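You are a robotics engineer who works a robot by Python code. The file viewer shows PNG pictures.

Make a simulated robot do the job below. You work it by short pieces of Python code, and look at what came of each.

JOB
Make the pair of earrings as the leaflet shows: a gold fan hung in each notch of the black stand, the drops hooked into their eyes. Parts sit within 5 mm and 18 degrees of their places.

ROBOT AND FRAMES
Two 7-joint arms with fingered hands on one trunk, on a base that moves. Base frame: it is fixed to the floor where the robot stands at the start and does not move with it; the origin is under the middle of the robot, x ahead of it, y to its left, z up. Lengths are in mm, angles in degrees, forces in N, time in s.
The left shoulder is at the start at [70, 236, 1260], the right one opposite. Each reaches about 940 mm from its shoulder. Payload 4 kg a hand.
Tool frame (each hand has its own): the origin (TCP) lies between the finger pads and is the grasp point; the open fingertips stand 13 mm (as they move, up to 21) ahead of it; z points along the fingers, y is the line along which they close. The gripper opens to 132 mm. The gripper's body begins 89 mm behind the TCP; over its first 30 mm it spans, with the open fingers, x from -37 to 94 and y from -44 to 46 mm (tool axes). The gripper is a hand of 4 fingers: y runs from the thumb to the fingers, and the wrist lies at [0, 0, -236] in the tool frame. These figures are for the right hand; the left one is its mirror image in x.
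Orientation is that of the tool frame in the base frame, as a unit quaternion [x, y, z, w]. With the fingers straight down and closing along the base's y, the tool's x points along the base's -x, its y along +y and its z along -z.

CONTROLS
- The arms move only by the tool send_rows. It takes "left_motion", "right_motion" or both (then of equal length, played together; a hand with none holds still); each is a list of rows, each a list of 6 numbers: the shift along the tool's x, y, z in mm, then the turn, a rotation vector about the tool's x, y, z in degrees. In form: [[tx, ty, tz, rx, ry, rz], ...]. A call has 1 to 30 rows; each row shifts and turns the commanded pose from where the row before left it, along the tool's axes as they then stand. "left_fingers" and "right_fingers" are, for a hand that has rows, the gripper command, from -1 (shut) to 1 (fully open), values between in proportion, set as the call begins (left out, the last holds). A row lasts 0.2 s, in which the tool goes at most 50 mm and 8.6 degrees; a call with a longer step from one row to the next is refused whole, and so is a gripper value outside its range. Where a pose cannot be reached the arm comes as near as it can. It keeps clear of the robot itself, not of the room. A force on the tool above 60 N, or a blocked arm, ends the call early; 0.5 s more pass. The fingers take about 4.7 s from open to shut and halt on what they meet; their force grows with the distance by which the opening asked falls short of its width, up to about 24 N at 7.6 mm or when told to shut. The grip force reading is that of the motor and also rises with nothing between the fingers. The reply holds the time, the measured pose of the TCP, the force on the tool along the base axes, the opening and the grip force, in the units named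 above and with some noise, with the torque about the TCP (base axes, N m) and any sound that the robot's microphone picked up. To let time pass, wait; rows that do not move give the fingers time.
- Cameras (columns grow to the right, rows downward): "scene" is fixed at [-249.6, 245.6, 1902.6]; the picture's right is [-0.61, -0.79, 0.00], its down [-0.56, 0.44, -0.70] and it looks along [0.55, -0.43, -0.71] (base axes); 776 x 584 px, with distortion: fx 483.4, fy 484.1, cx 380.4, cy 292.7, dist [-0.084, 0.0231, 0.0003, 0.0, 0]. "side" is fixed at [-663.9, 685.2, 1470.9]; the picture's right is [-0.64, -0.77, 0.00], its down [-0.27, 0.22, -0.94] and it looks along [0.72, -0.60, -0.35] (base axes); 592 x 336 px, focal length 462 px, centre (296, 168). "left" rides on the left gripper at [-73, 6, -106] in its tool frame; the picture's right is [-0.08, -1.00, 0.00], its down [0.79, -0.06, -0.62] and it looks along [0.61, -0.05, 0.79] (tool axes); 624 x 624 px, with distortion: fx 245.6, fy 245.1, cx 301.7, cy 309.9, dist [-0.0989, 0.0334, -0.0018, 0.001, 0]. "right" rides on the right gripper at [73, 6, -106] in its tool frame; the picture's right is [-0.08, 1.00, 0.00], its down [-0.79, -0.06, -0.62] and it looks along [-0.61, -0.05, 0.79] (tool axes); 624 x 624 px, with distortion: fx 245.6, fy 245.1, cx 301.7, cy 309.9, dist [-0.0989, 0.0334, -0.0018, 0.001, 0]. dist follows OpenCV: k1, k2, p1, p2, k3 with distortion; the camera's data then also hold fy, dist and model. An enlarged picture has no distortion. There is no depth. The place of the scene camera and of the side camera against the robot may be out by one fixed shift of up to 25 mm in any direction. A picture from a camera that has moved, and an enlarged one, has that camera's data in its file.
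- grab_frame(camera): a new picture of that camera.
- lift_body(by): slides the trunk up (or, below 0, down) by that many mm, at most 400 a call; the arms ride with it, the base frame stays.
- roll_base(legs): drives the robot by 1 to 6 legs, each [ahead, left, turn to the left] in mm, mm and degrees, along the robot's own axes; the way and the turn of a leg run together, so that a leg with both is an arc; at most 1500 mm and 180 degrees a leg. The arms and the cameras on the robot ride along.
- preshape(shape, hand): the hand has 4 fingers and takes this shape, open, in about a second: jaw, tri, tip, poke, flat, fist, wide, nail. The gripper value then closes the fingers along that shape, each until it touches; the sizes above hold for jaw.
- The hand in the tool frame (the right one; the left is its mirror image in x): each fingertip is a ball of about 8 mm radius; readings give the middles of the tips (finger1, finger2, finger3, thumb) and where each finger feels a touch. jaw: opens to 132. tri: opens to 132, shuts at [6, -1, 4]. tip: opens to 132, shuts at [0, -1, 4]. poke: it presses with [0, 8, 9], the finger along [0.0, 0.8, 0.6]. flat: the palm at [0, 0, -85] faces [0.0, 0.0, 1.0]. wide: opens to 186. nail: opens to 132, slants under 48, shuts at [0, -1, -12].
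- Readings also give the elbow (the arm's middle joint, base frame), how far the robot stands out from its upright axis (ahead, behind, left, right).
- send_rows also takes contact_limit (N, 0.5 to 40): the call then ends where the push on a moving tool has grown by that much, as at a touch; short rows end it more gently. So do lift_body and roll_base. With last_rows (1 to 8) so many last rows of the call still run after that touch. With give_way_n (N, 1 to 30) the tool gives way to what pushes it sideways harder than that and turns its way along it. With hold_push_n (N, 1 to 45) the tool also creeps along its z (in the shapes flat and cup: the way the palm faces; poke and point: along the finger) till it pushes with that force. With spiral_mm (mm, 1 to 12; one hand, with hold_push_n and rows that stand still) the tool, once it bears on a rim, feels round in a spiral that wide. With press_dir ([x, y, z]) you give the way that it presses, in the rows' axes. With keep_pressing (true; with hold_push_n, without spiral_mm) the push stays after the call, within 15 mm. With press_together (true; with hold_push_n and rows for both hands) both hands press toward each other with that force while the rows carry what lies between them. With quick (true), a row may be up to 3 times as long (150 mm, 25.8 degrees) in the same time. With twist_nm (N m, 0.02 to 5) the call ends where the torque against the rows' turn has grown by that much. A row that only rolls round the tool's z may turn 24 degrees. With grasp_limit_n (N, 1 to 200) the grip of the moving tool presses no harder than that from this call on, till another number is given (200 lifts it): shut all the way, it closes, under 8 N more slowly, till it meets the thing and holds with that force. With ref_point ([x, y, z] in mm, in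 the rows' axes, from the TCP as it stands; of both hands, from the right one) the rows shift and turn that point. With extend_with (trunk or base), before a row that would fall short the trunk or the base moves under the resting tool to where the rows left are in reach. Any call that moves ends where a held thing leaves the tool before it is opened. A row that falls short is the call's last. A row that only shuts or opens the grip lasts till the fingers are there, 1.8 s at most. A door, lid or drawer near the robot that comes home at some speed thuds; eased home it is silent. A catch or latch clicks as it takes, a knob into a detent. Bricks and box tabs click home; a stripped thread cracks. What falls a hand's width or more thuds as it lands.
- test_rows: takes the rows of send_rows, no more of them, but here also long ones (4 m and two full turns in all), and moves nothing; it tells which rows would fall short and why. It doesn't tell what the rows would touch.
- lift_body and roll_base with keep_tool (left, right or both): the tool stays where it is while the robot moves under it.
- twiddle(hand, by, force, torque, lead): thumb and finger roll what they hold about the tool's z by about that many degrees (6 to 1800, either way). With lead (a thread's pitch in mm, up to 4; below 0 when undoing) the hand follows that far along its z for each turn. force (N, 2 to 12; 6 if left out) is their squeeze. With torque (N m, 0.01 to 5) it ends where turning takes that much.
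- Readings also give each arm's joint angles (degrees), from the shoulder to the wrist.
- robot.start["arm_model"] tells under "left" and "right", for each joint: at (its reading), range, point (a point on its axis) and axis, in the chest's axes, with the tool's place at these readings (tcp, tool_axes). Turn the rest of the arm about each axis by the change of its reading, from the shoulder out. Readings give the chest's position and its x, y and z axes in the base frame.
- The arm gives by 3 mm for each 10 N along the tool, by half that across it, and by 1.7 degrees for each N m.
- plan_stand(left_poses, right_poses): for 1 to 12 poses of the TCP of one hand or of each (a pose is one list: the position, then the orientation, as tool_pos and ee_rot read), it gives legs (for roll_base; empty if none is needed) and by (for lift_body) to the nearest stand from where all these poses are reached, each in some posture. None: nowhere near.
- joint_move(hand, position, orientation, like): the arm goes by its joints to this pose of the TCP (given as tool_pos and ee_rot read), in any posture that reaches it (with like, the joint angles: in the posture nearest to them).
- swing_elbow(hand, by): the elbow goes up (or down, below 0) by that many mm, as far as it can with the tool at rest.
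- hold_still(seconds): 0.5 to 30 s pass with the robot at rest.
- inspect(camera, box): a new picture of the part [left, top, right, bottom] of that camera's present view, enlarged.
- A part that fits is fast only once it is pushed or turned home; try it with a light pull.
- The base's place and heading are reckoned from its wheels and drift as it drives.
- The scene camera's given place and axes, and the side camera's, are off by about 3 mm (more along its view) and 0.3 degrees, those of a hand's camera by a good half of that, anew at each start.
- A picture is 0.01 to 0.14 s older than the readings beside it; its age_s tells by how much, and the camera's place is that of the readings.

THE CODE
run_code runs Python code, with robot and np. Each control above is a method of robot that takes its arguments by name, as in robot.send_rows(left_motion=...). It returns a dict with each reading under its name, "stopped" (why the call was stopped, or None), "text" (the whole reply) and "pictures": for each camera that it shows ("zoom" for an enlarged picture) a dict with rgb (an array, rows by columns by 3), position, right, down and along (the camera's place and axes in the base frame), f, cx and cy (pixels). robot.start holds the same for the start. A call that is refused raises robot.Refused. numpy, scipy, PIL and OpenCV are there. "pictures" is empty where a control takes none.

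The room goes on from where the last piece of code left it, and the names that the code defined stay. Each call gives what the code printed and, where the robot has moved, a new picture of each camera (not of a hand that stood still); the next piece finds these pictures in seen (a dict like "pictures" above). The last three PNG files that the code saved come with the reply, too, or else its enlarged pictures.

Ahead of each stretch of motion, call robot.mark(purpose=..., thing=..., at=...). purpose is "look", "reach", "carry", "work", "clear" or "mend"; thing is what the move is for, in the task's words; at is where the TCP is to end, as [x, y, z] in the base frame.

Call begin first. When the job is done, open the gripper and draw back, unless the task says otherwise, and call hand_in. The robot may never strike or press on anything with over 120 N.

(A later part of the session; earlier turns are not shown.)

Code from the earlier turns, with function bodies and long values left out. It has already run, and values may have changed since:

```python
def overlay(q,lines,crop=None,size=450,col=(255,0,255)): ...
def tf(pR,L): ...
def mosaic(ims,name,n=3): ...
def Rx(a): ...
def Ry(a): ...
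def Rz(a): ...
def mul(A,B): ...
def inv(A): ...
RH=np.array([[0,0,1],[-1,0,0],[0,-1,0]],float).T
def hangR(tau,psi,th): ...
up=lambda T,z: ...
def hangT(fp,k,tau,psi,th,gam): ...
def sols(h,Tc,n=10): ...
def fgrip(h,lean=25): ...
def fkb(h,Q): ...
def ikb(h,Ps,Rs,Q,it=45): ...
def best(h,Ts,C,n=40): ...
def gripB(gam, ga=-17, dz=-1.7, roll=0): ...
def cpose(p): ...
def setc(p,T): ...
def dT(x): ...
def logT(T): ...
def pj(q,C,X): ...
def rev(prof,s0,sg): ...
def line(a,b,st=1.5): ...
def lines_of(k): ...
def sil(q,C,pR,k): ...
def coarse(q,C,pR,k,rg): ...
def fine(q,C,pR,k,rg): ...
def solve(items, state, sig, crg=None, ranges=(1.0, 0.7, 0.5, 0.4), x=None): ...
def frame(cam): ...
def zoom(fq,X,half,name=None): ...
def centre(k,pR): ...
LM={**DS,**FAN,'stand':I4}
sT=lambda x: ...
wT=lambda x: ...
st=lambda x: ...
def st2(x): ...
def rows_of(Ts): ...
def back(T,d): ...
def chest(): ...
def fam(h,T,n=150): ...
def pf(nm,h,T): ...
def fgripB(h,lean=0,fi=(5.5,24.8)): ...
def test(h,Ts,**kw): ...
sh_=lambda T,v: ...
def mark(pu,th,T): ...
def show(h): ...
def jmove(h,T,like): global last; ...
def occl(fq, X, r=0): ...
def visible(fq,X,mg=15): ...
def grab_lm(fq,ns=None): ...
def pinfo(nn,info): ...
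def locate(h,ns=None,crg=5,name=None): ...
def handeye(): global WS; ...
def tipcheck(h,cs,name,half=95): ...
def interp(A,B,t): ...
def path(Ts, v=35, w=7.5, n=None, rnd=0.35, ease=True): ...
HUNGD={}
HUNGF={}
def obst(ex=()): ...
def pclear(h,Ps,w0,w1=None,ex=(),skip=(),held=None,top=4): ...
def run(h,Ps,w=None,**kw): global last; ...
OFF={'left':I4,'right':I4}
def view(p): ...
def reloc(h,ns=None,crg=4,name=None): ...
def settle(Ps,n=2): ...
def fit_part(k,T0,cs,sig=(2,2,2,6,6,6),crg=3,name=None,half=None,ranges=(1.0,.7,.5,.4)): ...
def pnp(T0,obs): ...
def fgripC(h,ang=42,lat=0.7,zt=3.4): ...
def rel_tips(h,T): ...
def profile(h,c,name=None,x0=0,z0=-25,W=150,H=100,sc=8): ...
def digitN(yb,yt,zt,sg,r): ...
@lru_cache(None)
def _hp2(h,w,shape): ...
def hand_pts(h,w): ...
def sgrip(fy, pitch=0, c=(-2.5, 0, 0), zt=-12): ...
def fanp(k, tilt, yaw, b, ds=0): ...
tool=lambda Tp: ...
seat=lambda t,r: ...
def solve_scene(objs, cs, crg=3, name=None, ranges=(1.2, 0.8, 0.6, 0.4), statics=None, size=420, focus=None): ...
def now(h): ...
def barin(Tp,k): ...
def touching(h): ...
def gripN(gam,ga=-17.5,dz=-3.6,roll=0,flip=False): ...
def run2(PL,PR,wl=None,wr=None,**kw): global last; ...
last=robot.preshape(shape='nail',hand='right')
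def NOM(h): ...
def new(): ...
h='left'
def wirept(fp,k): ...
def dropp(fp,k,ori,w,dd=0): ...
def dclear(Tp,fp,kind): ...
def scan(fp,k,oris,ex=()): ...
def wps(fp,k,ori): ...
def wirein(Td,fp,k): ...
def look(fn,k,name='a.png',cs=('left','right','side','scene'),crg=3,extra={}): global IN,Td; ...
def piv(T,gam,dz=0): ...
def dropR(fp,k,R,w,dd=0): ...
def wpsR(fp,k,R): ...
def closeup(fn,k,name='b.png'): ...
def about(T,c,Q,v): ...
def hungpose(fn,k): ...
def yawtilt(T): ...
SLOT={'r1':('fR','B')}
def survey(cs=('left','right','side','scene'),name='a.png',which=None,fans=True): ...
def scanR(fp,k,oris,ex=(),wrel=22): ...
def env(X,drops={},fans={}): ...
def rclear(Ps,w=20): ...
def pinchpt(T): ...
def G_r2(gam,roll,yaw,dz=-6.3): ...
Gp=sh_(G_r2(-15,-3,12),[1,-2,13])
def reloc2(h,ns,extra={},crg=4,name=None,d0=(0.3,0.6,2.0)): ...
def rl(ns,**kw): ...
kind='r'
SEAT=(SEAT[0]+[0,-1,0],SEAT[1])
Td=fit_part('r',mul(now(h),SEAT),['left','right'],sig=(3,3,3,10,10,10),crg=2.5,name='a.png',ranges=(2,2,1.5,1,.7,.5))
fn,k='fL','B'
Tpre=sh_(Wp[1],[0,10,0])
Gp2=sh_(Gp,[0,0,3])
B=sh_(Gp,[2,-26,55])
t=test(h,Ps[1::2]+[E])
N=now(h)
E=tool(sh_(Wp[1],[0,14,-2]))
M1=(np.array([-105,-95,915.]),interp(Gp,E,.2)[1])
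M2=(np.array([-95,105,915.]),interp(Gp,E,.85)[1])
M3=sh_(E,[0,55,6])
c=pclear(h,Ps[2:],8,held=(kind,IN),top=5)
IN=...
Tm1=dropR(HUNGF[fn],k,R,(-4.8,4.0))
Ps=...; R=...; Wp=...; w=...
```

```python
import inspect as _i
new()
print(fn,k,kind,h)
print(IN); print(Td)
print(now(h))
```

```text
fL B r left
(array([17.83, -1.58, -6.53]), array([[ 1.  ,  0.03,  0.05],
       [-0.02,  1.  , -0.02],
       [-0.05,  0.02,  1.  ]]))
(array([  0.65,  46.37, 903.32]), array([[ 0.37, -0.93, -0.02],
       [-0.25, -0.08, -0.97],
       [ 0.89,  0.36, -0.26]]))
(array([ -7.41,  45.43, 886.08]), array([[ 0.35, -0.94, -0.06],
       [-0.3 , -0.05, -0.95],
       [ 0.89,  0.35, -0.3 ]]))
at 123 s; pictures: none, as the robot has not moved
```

```python
new()
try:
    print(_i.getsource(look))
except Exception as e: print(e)
r_=look(fn,k)
print(r_)
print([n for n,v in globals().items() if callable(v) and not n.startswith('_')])
```

```text
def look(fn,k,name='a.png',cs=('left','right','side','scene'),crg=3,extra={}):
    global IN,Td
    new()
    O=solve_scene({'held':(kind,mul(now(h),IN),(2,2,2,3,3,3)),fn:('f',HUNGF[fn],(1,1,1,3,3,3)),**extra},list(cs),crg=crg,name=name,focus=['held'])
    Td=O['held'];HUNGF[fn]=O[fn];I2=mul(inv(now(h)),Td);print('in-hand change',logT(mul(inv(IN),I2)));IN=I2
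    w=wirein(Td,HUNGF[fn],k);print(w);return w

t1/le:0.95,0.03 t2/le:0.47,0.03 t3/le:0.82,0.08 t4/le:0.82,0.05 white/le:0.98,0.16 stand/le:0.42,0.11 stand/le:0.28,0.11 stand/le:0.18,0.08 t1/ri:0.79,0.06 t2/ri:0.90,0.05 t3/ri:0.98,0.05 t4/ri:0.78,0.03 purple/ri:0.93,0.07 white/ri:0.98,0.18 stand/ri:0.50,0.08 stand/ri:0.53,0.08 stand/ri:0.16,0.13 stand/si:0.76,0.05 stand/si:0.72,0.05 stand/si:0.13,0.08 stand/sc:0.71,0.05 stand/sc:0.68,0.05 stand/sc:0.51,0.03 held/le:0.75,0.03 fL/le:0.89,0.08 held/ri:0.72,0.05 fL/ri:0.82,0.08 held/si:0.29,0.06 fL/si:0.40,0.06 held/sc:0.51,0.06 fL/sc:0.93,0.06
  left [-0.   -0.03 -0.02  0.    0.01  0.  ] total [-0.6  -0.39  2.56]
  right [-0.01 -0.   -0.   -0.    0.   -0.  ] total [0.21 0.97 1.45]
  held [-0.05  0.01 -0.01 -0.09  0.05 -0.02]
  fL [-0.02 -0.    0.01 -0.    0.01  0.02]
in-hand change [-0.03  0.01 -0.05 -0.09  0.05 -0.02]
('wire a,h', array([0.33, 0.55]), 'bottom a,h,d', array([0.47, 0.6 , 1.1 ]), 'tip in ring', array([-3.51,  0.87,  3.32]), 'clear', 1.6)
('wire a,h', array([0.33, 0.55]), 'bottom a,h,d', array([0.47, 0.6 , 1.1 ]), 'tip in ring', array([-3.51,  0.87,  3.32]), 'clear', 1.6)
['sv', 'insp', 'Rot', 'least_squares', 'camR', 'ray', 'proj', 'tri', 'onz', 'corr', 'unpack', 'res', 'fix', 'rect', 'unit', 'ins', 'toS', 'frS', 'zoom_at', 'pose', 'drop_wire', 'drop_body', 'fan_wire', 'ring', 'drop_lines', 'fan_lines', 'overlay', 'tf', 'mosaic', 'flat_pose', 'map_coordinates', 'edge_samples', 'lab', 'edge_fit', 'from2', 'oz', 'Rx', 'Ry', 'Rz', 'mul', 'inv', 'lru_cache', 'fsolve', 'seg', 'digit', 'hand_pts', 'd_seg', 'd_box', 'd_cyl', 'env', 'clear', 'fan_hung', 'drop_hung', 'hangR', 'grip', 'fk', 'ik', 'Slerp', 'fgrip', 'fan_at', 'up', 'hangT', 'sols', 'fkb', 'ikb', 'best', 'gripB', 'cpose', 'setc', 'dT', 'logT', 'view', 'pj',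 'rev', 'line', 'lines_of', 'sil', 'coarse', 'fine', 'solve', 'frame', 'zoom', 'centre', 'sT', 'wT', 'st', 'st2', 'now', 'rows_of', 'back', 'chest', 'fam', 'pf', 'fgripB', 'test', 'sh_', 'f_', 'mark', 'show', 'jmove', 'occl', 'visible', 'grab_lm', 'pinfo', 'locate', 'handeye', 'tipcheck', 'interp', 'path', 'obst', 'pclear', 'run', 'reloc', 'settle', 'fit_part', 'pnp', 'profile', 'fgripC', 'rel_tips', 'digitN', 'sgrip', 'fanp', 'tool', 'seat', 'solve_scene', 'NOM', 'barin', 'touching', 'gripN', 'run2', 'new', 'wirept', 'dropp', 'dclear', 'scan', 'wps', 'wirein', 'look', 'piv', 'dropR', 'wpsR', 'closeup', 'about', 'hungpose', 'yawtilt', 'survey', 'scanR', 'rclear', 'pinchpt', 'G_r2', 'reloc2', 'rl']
at 123 s; pictures: a.png
```

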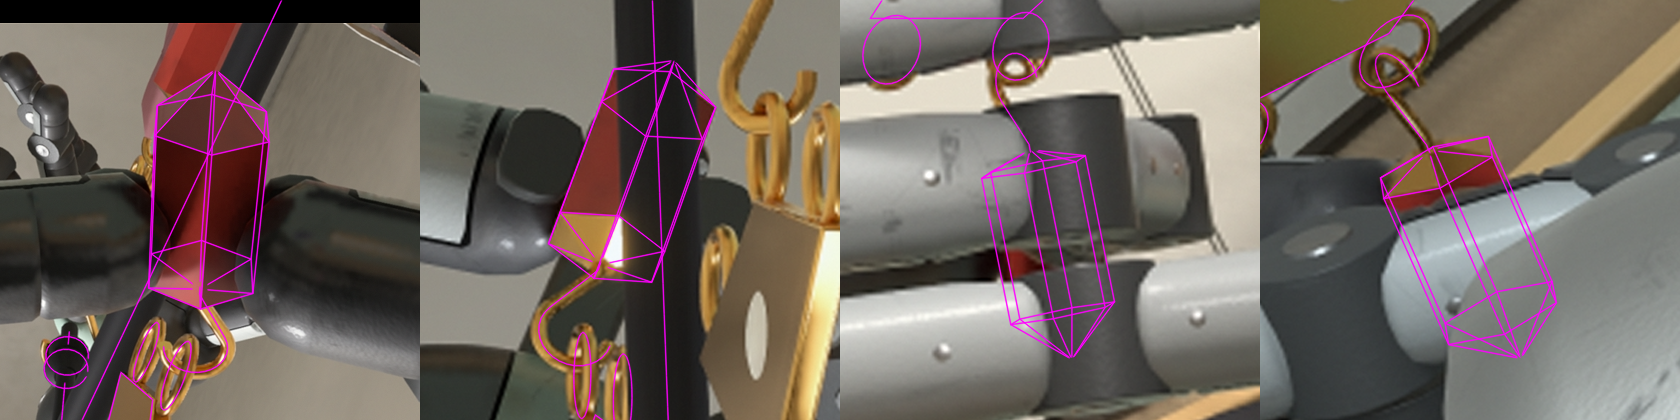

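```python
new()
print(last['text'][:900])
fp=HUNGF[fn]
print(Td, yawtilt(Td))
for ori in [(12,-1,14),(10,-1,14),(14,-1,14),(8,-1,14),(10,-1,12),(5,0,13),(0,0,13)]:
    Tl=dropR(fp,k,hangR(*ori),(1.9,0.3),dd=0.3)
    Tt=tool(Tl)
    print(ori,wirein(Tl,fp,k)[1],wirein(Tl,fp,k)[-1],pclear(h,[Tt],8,top=3),pclear(h,[Tt],32,top=3))
    print('   out',pclear(h,path([Tt,back(Tt,70)],v=8),32,top=3))
```

```text
time: 122.6
left_tool_pos: [700.3, 268.0, 883.3]
left_ee_rot: [0.731, -0.34, 0.41, 0.427]
left_ft_force: [-0.1, -0.4, 0.0]
left_torque: [-0.01, -0.03, 0.0]
left_grip_width: 7.5
left_gripper_force: 2.7
left_shape: nail
left_fingertips: [[-22.9, 91.6, -2.8], [0.0, 10.7, -10.7], [22.9, 90.7, -2.7], [0.2, -14.4, -13.8]]
left_touch: [-, [-1.8, 5.1, -5.3], -, [-1.6, -7.1, -6.0]]
left_joint angles: [68.5, 63.0, -107.2, 83.5, -7.0, 56.6, -20.6]
left_elbow: [344.3, 498.4, 1184.8]
right_tool_pos: [887.3, -8.7, 961.8]
right_ee_rot: [0.857, -0.417, -0.271, -0.137]
right_ft_force: [-0.2, 0.4, 1.0]
right_torque: [-0.02, 0.0, -0.01]
right_grip_width: 132.2
right_gripper_force: 0.1
right_shape: nail
right_fingertips: [[23.4, 102.1, -11.4], [0.4, 74.7, 5.1], [-22.8, 101.8, -11.0], [0.8, -76.2, 3.8]]
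right_joint angles: [94.7, 19.1, -109.3, 50.6, -70.2, 49.2, -76.5]
right_elbow: [722.5, -286.1, 1276.4]
le
(array([  0.63,  46.39, 903.28]), array([[ 0.37, -0.93, -0.02],
       [-0.25, -0.07, -0.97],
       [ 0.89,  0.36, -0.26]])) ('tilt', np.float64(26.5), 'yaw', np.float64(1.5))
(12, -1, 14) [1.91 0.3 ] 0.3 [(11.8, 'thumb', 'fL', 0), (13.1, 'finger', 'fL', 0), (16.4, 'cam', 'rim', 0)] [(16.4, 'cam', 'rim', 0), (18.8, 'cam', 'floor', 0), (19.1, 'cam', 'table', 0)]
   out [(16.4, 'cam', 'rim', 0), (18.8, 'cam', 'floor', 0), (19.1, 'cam', 'table', 0)]
(10, -1, 14) [1.91 0.3 ] 0.3 [(11.8, 'thumb', 'fL', 0), (13.1, 'finger', 'fL', 0), (16.2, 'cam', 'rim', 0)] [(16.2, 'cam', 'rim', 0), (18.5, 'cam', 'floor', 0), (18.6, 'cam', 'table', 0)]
   out [(16.2, 'cam', 'rim', 0), (18.5, 'cam', 'floor', 0), (18.6, 'cam', 'table', 0)]
(14, -1, 14) [1.91 0.3 ] 0.3 [(11.9, 'thumb', 'fL', 0), (13.1, 'finger', 'fL', 0), (16.7, 'cam', 'rim', 0)] [(16.7, 'cam', 'rim', 0), (19.1, 'cam', 'floor', 0), (19.6, 'cam', 'table', 0)]
   out [(16.7, 'cam', 'rim', 0), (19.1, 'cam', 'floor', 0), (19.6, 'cam', 'table', 0)]
(8, -1, 14) [1.91 0.3 ] 0.3 [(11.8, 'thumb', 'fL', 0), (13.1, 'finger', 'fL', 0), (16.0, 'cam', 'rim', 0)] [(16.0, 'cam', 'rim', 0), (18.3, 'cam', 'floor', 0), (18.3, 'cam', 'table', 0)]
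   out [(16.0, 'cam', 'rim', 0), (18.3, 'cam', 'floor', 0), (18.3, 'cam', 'table', 0)]
(10, -1, 12) [1.91 0.3 ] 0.3 [(11.6, 'cam', 'rim', 0), (11.9, 'thumb', 'fL', 0), (13.1, 'finger', 'fL', 0)] [(11.6, 'cam', 'rim', 0), (13.7, 'cam', 'floor', 0), (14.3, 'cam', 'table', 0)]
   out [(11.6, 'cam', 'rim', 0), (13.7, 'cam', 'floor', 0), (14.3, 'cam', 'table', 0)]
(5, 0, 13) [1.91 0.3 ] 0.3 [(11.8, 'thumb', 'fL', 0), (13.1, 'finger', 'fL', 0), (13.5, 'cam', 'rim', 0)] [(13.5, 'cam', 'rim', 0), (15.7, 'cam', 'floor', 0), (15.9, 'cam', 'table', 0)]
   out [(13.5, 'cam', 'rim', 0), (15.7, 'cam', 'floor', 0), (15.9, 'cam', 'table', 0)]
(0, 0, 13) [1.91 0.29] 0.3 [(11.7, 'thumb', 'fL', 0), (13.1, 'finger', 'fL', 0), (13.6, 'cam', 'rim', 0)] [(13.6, 'cam', 'rim', 0), (15.8, 'cam', 'floor', 0), (15.8, 'cam', 'table', 0)]
   out [(13.6, 'cam', 'rim', 0), (15.8, 'cam', 'floor', 0), (15.8, 'cam', 'table', 0)]
at 123 s; pictures: none, as the robot has not moved
```

```python
new()
fp=HUNGF[fn]
Tl=dropR(fp,k,hangR(10,-1,12.5),(1.8,0.3),dd=0.3);Tt=tool(Tl)
Ps=path([now(h),Tt],v=3,w=4)
print(len(Ps),test(h,Ps[1:]))
mark('carry','red drop',Tt)
run(h,settle(Ps,1),grasp_limit_n=3)
look(fn,k,cs=('left','right','side'))
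```

```text
6 every row is in reach
left t 124.1 stop None pos [ -4.09  44.56 883.34] w 7.5 gf 2.5 F [-0.65  0.27 -0.9 ] q [  67.   63. -107.   82.   -1.   57.  -30.] tips [0.0, 10.7, -10.7] [0.2, -14.4, -13.8]
['left_touch: [-, [-2.2, 4.9, -7.1], -, [-1.6, -6.9, -5.4]]', "left joints allow a turn about the tool's z of: [170.0, -250.0]"]
  err [-0.03 -0.14  0.76  0.3   0.06 -0.15]
t1/le:0.92,0.1 t2/le:0.61,0.08 t3/le:0.79,0.08 t4/le:0.70,0.05 white/le:0.93,0.14 stand/le:0.43,0.1 stand/le:0.25,0.07 stand/le:0.15,0.1 t1/ri:0.78,0.08 t2/ri:0.91,0.05 t3/ri:0.98,0.05 t4/ri:0.78,0.04 purple/ri:0.97,0.05 white/ri:0.97,0.18 stand/ri:0.48,0.08 stand/ri:0.50,0.08 stand/ri:0.16,0.11 stand/si:0.78,0.05 stand/si:0.72,0.05 stand/si:0.16,0.08 held/le:0.75,0.05 fL/le:0.88,0.11 held/ri:0.58,0.06 fL/ri:0.81,0.08 held/si:0.14,0.08 fL/si:0.66,0.06
  left [-1.28  0.5   1.29 -0.12 -0.15 -0.13] total [-0.09 -1.14  1.92]
  right [ 0.2  -0.06  0.07 -0.01 -0.   -0.02] total [0.29 0.89 1.47]
  held [ 0.99  1.29 -0.55  0.89 -0.07  0.15]
  fL [ 0.04  0.04 -0.02 -0.22 -0.04 -0.16]
in-hand change [ 0.14 -0.04  0.2   1.   -0.18 -0.02]
('wire a,h', array([ 0.92, -0.92]), 'bottom a,h,d', array([ 1.03, -0.87,  1.02]), 'tip in ring', array([-4.56,  0.9 ,  5.  ]), 'clear', 1.0)
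at 124 s; pictures: scene, left, side, a.png
```

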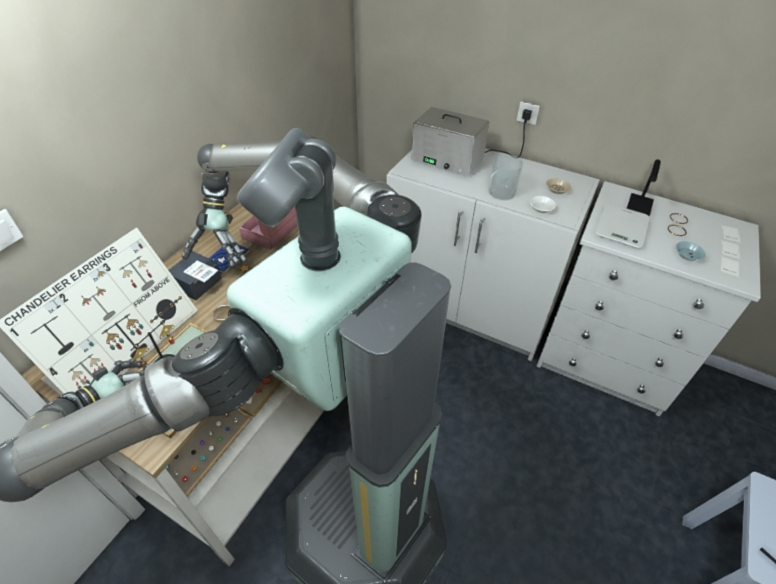

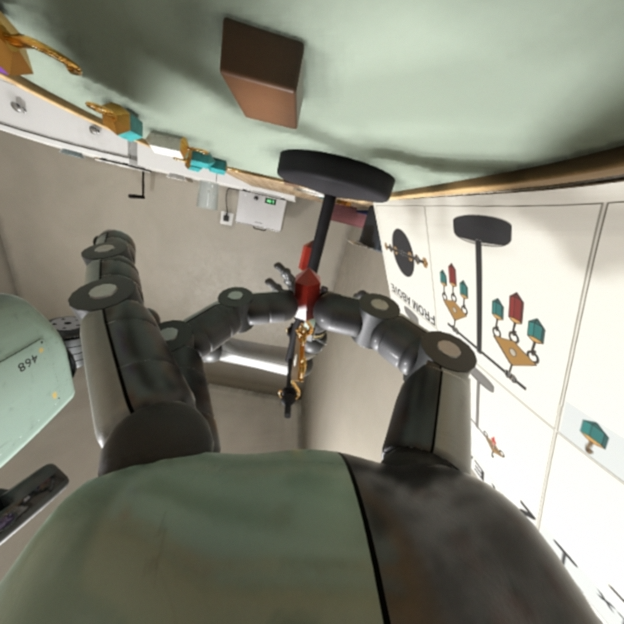

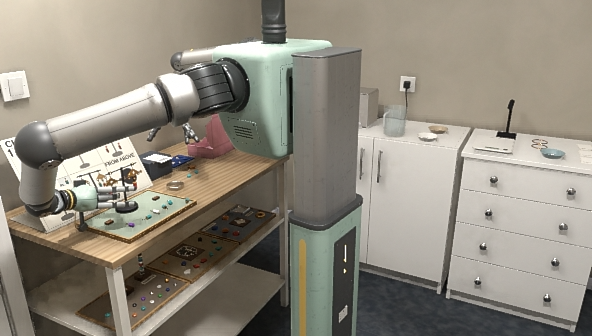

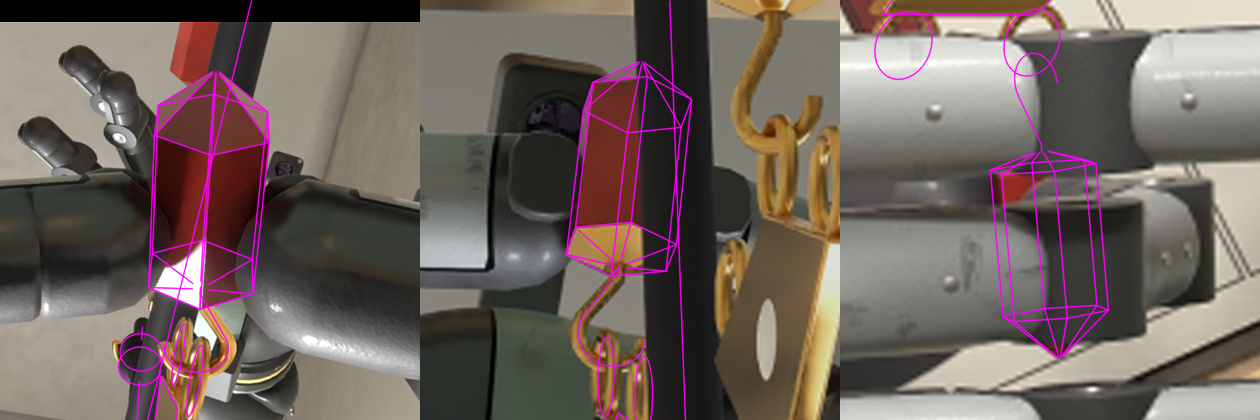

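```python
new()
T0=now(h);T1=sh_(T0,[0.8,-0.6,-1.0])
run(h,settle([T0,T1],1),grasp_limit_n=3)
mark('clear','red drop',T1)
run(h,[T1]*5,34)
SLOT['r2']=('fL','B')
```

```text
left t 124.7 stop None pos [ -3.89  44.68 884.19] w 7.5 gf 3.3 F [ 0.1  0.5 -0.3] q [  66.   62. -107.   82.   -1.   57.  -30.] tips [0.0, 10.7, -10.7] [0.2, -14.4, -13.8]
['left_touch: [-, [-2.4, 5.9, -6.3], -, [-1.7, -7.6, -5.7]]', "left joints allow a turn about the tool's z of: [170.0, -250.0]"]
  err [ 0.64 -0.43 -0.44  0.04  0.08 -0.  ]
left t 126.9 stop None pos [ -3.84  44.77 884.28] w 32.6 gf 0.1 F [-0.47 -0.34  0.3 ] q [  66.   62. -107.   82.   -1.   57.  -30.] tips [0.5, 24.3, -9.8] [-0.5, -26.8, -11.3]
['left_mean force: [-0.1, 0.02, -0.02]', 'right_mean force: [0.14, 0.11, 0.07]', "left joints allow a turn about the tool's z of: [170.0, -250.0]"]
  err [ 0.71 -0.46 -0.55  0.04  0.08  0.  ]
at 127 s; pictures: scene, left, side
```

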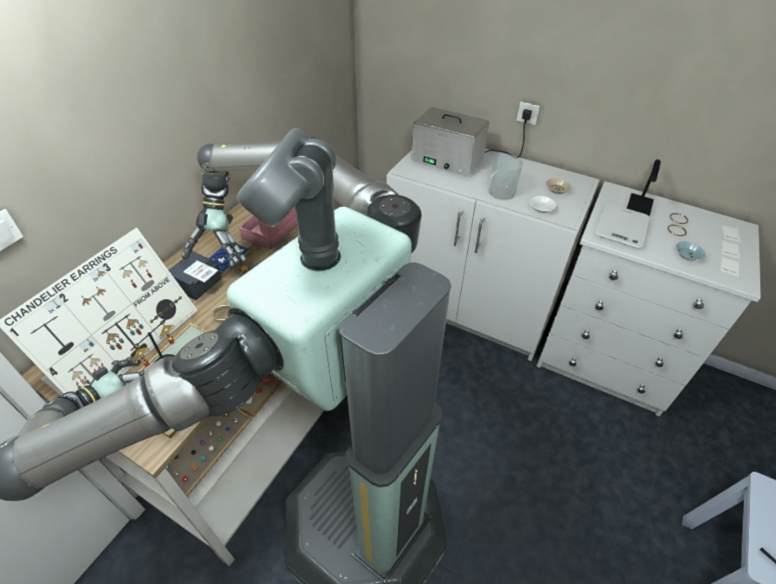

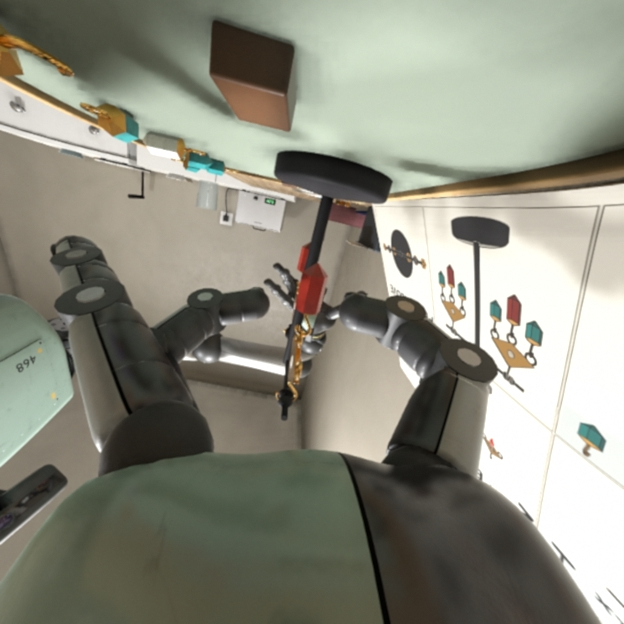

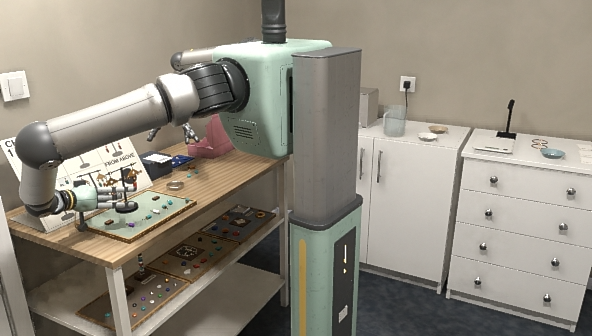

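```python
survey(cs=('left','right','side'))
closeup('fL','B')
```

```text
t1/le:0.95,0.11 t2/le:0.61,0.11 t3/le:0.82,0.11 t4/le:0.70,0.1 white/le:0.94,0.13 stand/le:0.51,0.1 stand/le:0.31,0.08 stand/le:0.15,0.03 t1/ri:0.78,0.08 t2/ri:0.91,0.05 t3/ri:0.97,0.05 t4/ri:0.77,0.05 purple/ri:0.92,0.03 white/ri:0.95,0.18 stand/ri:0.50,0.09 stand/ri:0.51,0.07 stand/ri:0.17,0.1 stand/si:0.79,0.05 stand/si:0.72,0.05 stand/si:0.15,0.06 fL/le:0.88,0.1 fR/le:0.41,0.11 fL/ri:0.80,0.07 fR/ri:0.85,0.05 fL/si:0.69,0.05 fR/si:0.88,0.06
  left [ 0.26 -0.41 -0.97  0.07 -0.   -0.03] total [-0.42 -0.61  2.37]
  right [-0.19  0.05 -0.06  0.01 -0.01 -0.02] total [0.01 0.92 1.45]
  fL [-0.02 -0.07  0.34 -0.22  0.6   0.24]
  fR [-0.26  0.79  0.16 -0.05 -0.56 -0.58]
fL ('bar at u,n', array([28.72, -0.04]), 'ds', np.float64(0.39), 'yaw', np.float64(-1.4)) [ 0.01  0.45  0.07 -1.45  0.65  0.1 ]
fR ('bar at u,n', array([28.72, -0.13]), 'ds', np.float64(0.12), 'yaw', np.float64(-0.8)) [ 0.08  0.38 -0.36 -0.75  0.12 -0.33]
r1 [  0.27 -44.81 901.87] ('tilt', np.float64(0.2), 'yaw', np.float64(45.5)) r1/le:0.42,0.04 r1/ri:0.97,0.06 r1/si:0.79,0.06
r2 [ -0.12  45.07 901.64] ('tilt', np.float64(1.0), 'yaw', np.float64(22.6)) r2/le:0.95,0.05 r2/ri:0.74,0.06 r2/si:0.10,0.05
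at 127 s; pictures: a.png, b.png
```

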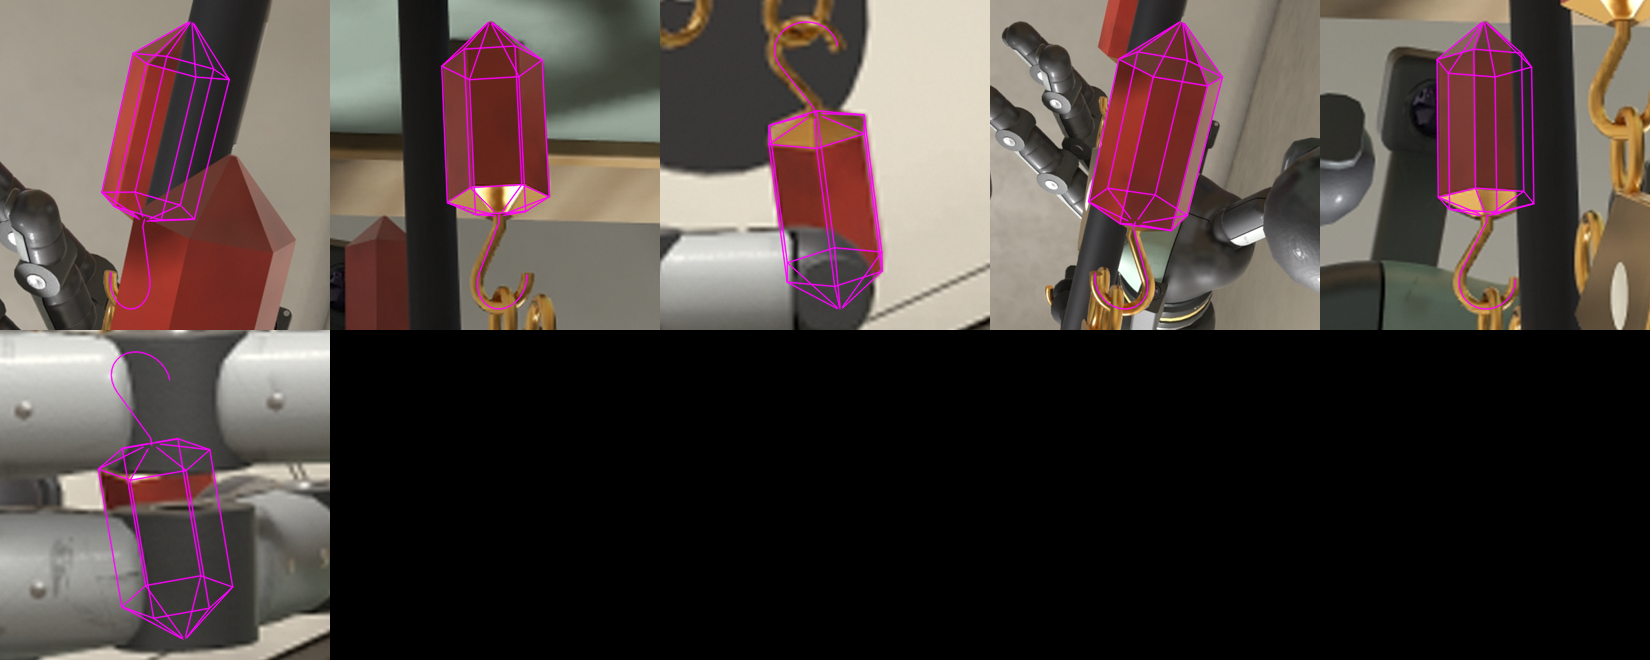

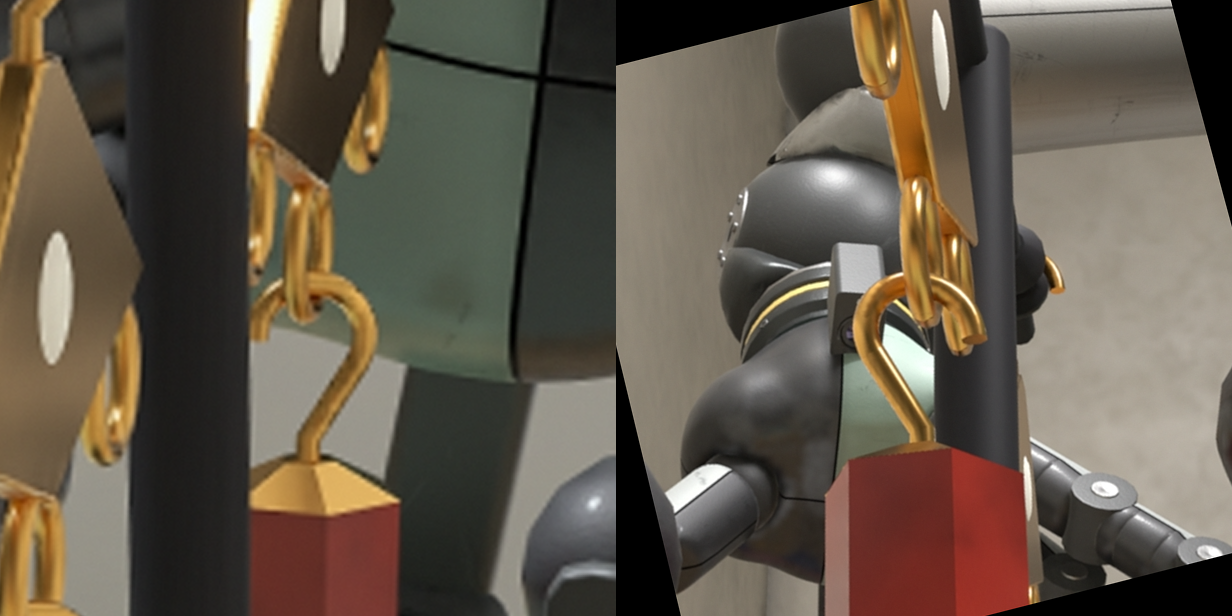

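```python
for i in range(3):
    last=robot.hold_still(seconds=0.7)
    survey(cs=('left','right'),fans=False,name='a.png');print()
```

```text
r1 [  0.28 -44.9  901.83] ('tilt', np.float64(0.4), 'yaw', np.float64(43.2)) r1/le:0.43,0.06 r1/ri:0.97,0.05
r2 [ -0.14  45.11 901.59] ('tilt', np.float64(1.0), 'yaw', np.float64(23.0)) r2/le:0.95,0.05 r2/ri:0.74,0.06

r1 [  0.29 -44.87 901.87] ('tilt', np.float64(0.4), 'yaw', np.float64(43.4)) r1/le:0.42,0.05 r1/ri:0.97,0.03
r2 [ -0.12  45.09 901.62] ('tilt', np.float64(1.0), 'yaw', np.float64(22.9)) r2/le:0.95,0.05 r2/ri:0.73,0.06

r1 [  0.28 -44.83 901.86] ('tilt', np.float64(0.4), 'yaw', np.float64(44.1)) r1/le:0.43,0.05 r1/ri:0.97,0.04
r2 [ -0.13  45.07 901.62] ('tilt', np.float64(1.0), 'yaw', np.float64(23.3)) r2/le:0.96,0.05 r2/ri:0.73,0.06
at 129 s; pictures: scene, side, a.png
```

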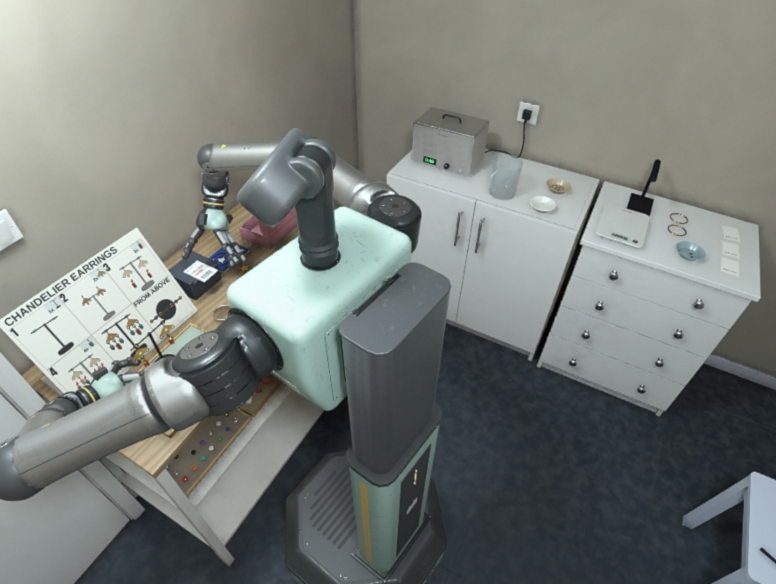

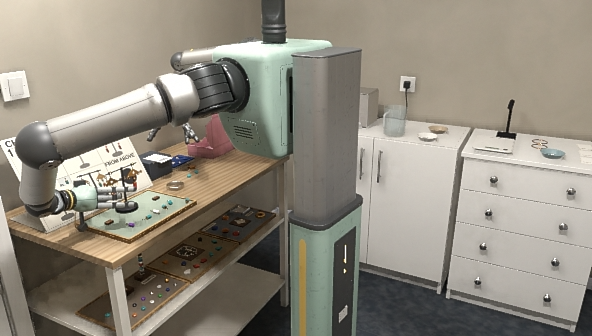

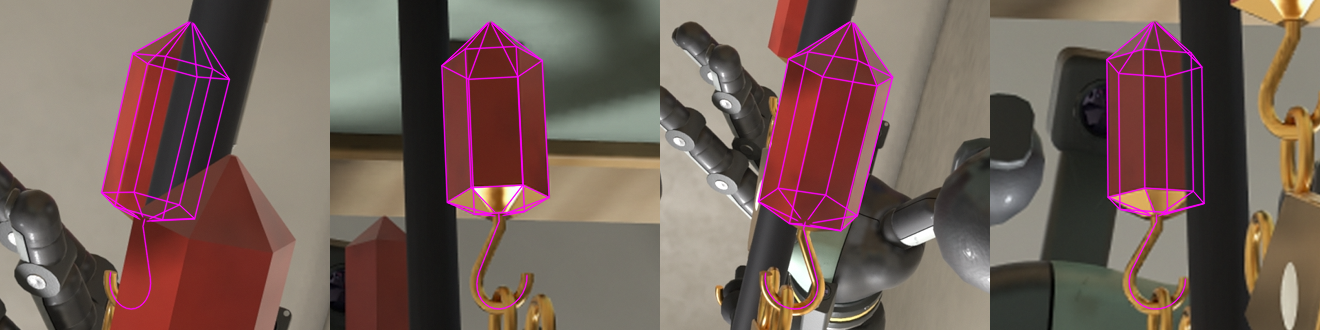

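```python
survey(cs=('left','right'),which=['r2'])
T0=now(h);tips=tf(T0,last['left_fingertips']);D=HUNGD['r2']
print('\n',tips[[1,3]],tf(mul(inv(T0),D),[-20,0,0]))
ft=tips[1];ax=tf(D,[-21,0,0])
v1=np.array([ax[0]-13.2-2-ft[0],ax[1]-2.5-ft[1],ax[2]+1-ft[2]]);print(v1)
T1=sh_(T0,v1);T2=sh_(T1,[5.0,0,0]);T3=sh_(T2,[0.5,2.5,0])
Ps=path([T0,T1,T2,T3],v=3,rnd=0.2);print(len(Ps),pclear(h,Ps,33,ex=('r2',)))
mark('mend','red drop',T3)
run(h,settle(Ps,2))
```

```text
t1/le:0.92,0.11 t2/le:0.61,0.08 t3/le:0.79,0.1 t4/le:0.70,0.07 white/le:0.92,0.13 stand/le:0.49,0.08 stand/le:0.32,0.06 stand/le:0.16,0.05 t1/ri:0.79,0.08 t2/ri:0.91,0.05 t3/ri:0.98,0.05 t4/ri:0.78,0.06 purple/ri:0.90,0.05 white/ri:0.97,0.19 stand/ri:0.46,0.08 stand/ri:0.49,0.08 stand/ri:0.16,0.08 fL/le:0.88,0.11 fR/le:0.42,0.13 fL/ri:0.79,0.06 fR/ri:0.87,0.06
  left [ 0.02  0.11  0.06 -0.   -0.01  0.01] total [-0.4  -0.5   2.42]
  right [ 0.06 -0.04  0.04 -0.01  0.01  0.02] total [0.19 0.9  1.51]
  fL [-0.11  0.53  0.05  0.04  0.02 -0.12]
  fR [-0.12  0.66  0.07  0.01  0.05  0.08]
fL ('bar at u,n', array([28.83, -0.07]), 'ds', np.float64(0.86), 'yaw', np.float64(-1.4)) [-0.1   0.98  0.11 -1.41  0.66 -0.02]
fR ('bar at u,n', array([28.83, -0.16]), 'ds', np.float64(0.82), 'yaw', np.float64(-0.7)) [-0.03  1.04 -0.29 -0.75  0.17 -0.25]
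r2 [ -0.16  45.44 901.56] ('tilt', np.float64(1.0), 'yaw', np.float64(22.8)) r2/le:0.96,0.06 r2/ri:0.73,0.06

 [[-27.08  53.89 890.09]
 [ 23.37  55.44 881.9 ]] [-1.57 -3.29 -0.5 ]
[ 11.37 -11.02  -8.52]
12 [(-2.1, 'cam', 'rim', 8), (0.0, 'cam', 'floor', 8), (6.5, 'cam', 'table', 8), (14.7, 'finger', 'fL', 11)]
left t 131.7 stop None pos [ 12.96  34.96 874.99] w 32.6 gf 0.1 F [-0.17  0.62  0.8 ] q [  66.   58. -106.   77.   -1.   59.  -29.] tips [0.5, 24.3, -9.8] [-0.5, -26.8, -11.3]
['left_mean force: [-0.01, 0.23, -0.05]', 'right_mean force: [-0.15, -0.34, -0.31]', "left joints allow a turn about the tool's z of: [180.0, -250.0]"]
  err [ 0.3   0.38  0.97 -0.51 -0.16  0.05]
at 132 s; pictures: scene, left, side, a.png
```

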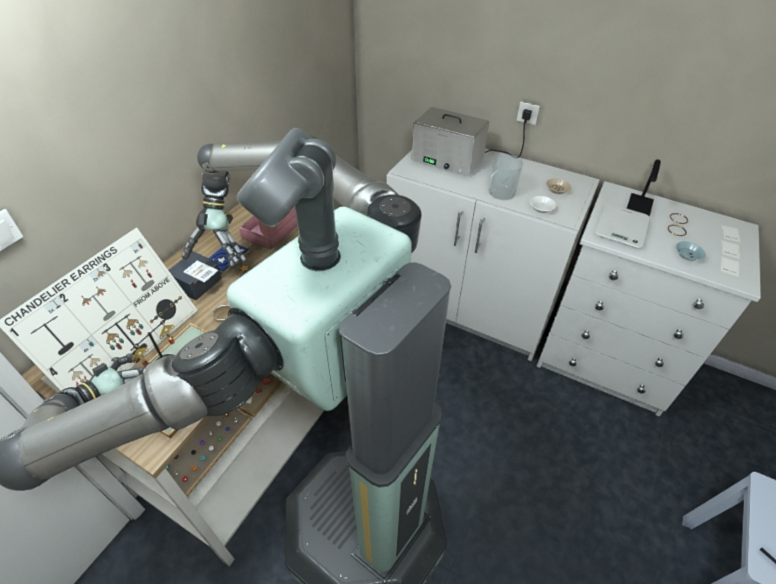

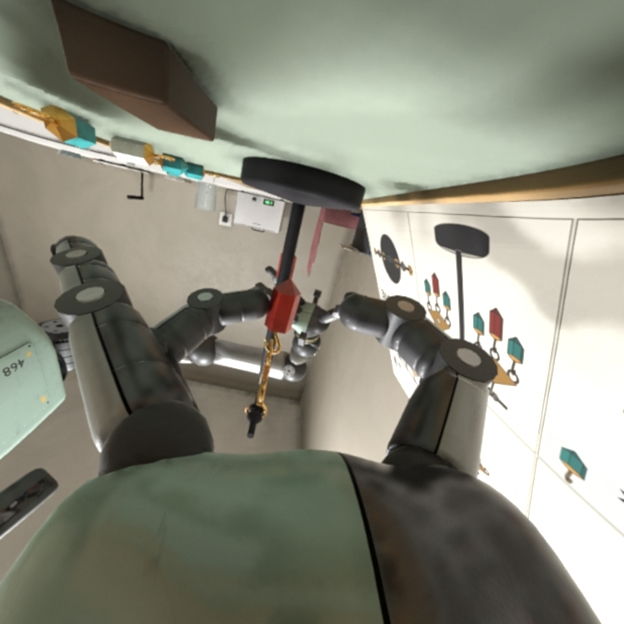

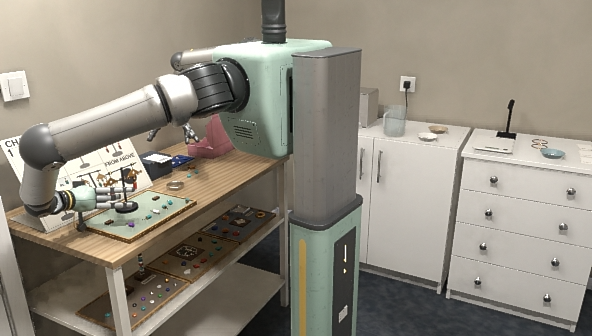

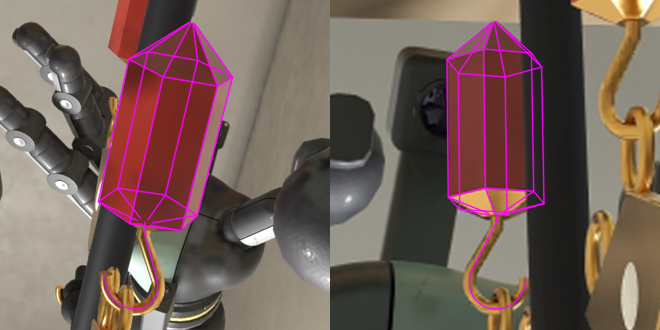

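```python
def track(n,cs=('left','right'),name='a.png',yaws=(-30,-15,0,15,30,45),d=(0,0,0),crg=4):
    new();f_n=SLOT[n][0]
    O=solve_scene({f_n:('f',HUNGF[f_n],(2,2,2,5,5,5))},list(cs),crg=3,ranges=(1.5,1.2,.8,.6,.4));fpp=O[f_n]
    T0=(wirept(fpp,SLOT[n][1])-[0,0,2.3],RH);X=centre(n[0],T0);fq={c:frame(c) for c in cs}
    its=[(zoom(fq[c],X,30),n[0]) for c in cs if visible(fq[c],X)];cp=[cpose(q) for q,_ in its];bs=None
    for y in yaws:
      for tl in ((0,0),(0,-6),(0,6),(6,0),(-6,0)):
        T1=(T0[0],Rx(tl[0])@Ry(tl[1])@Rz(y)@T0[1]);x,info,obs=solve(its,lambda x:[(c,mul(T1,dT(x))) for c in cp],[.7,.7,.7,8,4,4],None,(1.6,1.2,.8,.5,.4));T=mul(T1,dT(x))
        sc=sum((np.abs(np.sum((pj(q,c,tf(T,o[0]))-o[1])*o[2],1))<.15).sum() for (q,_),c,o in zip(its,cp,obs))
        if bs is None or sc>bs[0]: bs=(sc,T,info)
    print(n,bs[1][0],'body',tf(bs[1],[-20,0,0]),yawtilt(bs[1]),end=' ');pinfo([n]*len(its),bs[2])
    print('tips',tf(now(h),last[h+'_fingertips'])[[1,3]])
    mosaic([overlay(q,[tf(bs[1],L) for L in lines_of(n[0])],size=450) for q,_ in its],name,len(its));return bs[1]
D=track('r2')
```

```text
t1/le:0.92,0.2 t2/le:0.57,0.17 t3/le:0.72,0.09 t4/le:0.53,0.05 white/le:0.94,0.06 stand/le:0.58,0.13 stand/le:0.34,0.13 stand/le:0.17,0.06 t1/ri:0.79,0.09 t2/ri:0.90,0.05 t3/ri:0.97,0.05 t4/ri:0.78,0.03 purple/ri:0.93,0.05 white/ri:0.95,0.18 stand/ri:0.56,0.08 stand/ri:0.57,0.06 stand/ri:0.12,0.1 fL/le:0.92,0.11 fL/ri:0.89,0.07
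  left [ 0.48  0.11  0.15 -0.26 -0.09 -0.03] total [-0.56 -0.91  1.73]
  right [-0.03 -0.07  0.08 -0.01  0.    0.  ] total [0.21 0.94 1.53]
  fL [ 0.26 -0.56 -1.65  0.32 -2.71 -0.75]
r2 [  2.4   45.82 901.74] body [  3.44  45.77 881.76] ('tilt', np.float64(3.0), 'yaw', np.float64(23.1)) r2/le:0.94,0.03 r2/ri:0.93,0.06
tips [[ -9.95  44.6  881.63]
 [ 40.51  45.62 873.45]]
at 132 s; pictures: a.png
```

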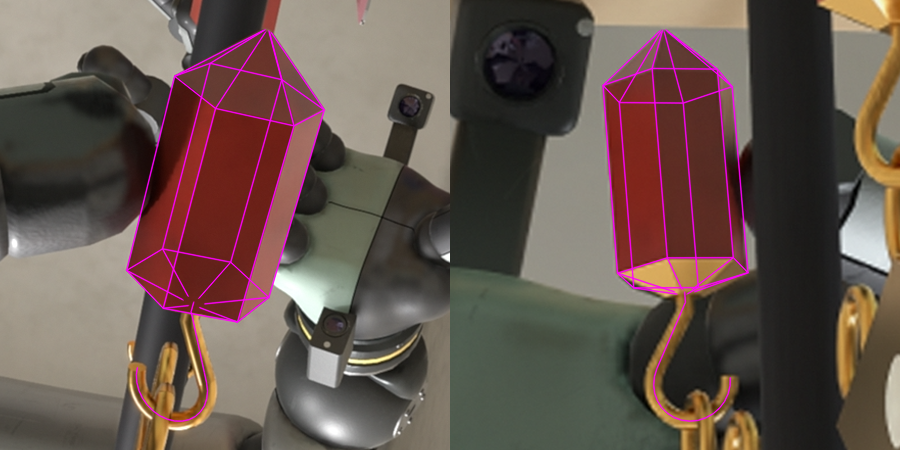

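```python
new()
T0=now(h);T1=sh_(T0,[5,0,1.5]);T2=sh_(T1,[0.5,3,0.3])
Ps=path([T0,T1,T2],v=2.5,rnd=0.2);print(len(Ps),pclear(h,Ps,33,ex=('r2',)))
mark('mend','red drop',T2)
run(h,settle(Ps,2))
D=track('r2')
```

```text
6 [(-1.0, 'cam', 'rim', 0), (0.8, 'cam', 'floor', 0), (6.2, 'cam', 'table', 0), (11.3, 'finger', 'fL', 5)]
left t 133.2 stop None pos [ 17.9   38.08 875.77] w 32.6 gf 0.0 F [-0.08 -0.18 -0.7 ] q [  66.   58. -106.   76.   -1.   60.  -29.] tips [0.5, 24.3, -9.8] [-0.5, -26.8, -11.3]
['left_mean force: [0.11, -0.16, -0.13]', 'right_mean force: [-0.56, -0.08, 0.24]', "left joints allow a turn about the tool's z of: [180.0, -250.0]"]
  err [-1.18  0.93  0.2  -0.13  0.15  0.04]
t1/le:0.74,0.13 t2/le:0.58,0.22 t3/le:0.71,0.12 t4/le:0.39,0.12 white/le:0.96,0.12 stand/le:0.45,0.1 stand/le:0.33,0.15 stand/le:0.11,0.22 t1/ri:0.80,0.06 t2/ri:0.90,0.05 t3/ri:0.98,0.05 t4/ri:0.78,0.05 purple/ri:0.90,0.07 white/ri:0.96,0.18 stand/ri:0.55,0.08 stand/ri:0.57,0.08 stand/ri:0.14,0.1 fL/le:0.83,0.14 fL/ri:0.86,0.08
  left [-1.04  0.01  2.05  0.16 -0.95  0.15] total [-0.3   0.21  4.75]
  right [-0.08  0.21 -0.16  0.   -0.    0.02] total [0.18 1.07 1.45]
  fL [-0.53  6.31 -1.86  0.72 -5.69 -2.15]
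r2 [  4.31  52.42 900.62] body [  6.75  53.26 880.79] ('tilt', np.float64(7.4), 'yaw', np.float64(23.4)) r2/le:0.73,0.08 r2/ri:0.96,0.08
tips [[ -6.41  47.84 884.45]
 [ 44.18  48.91 877.11]]
at 133 s; pictures: scene, left, side, a.png
```

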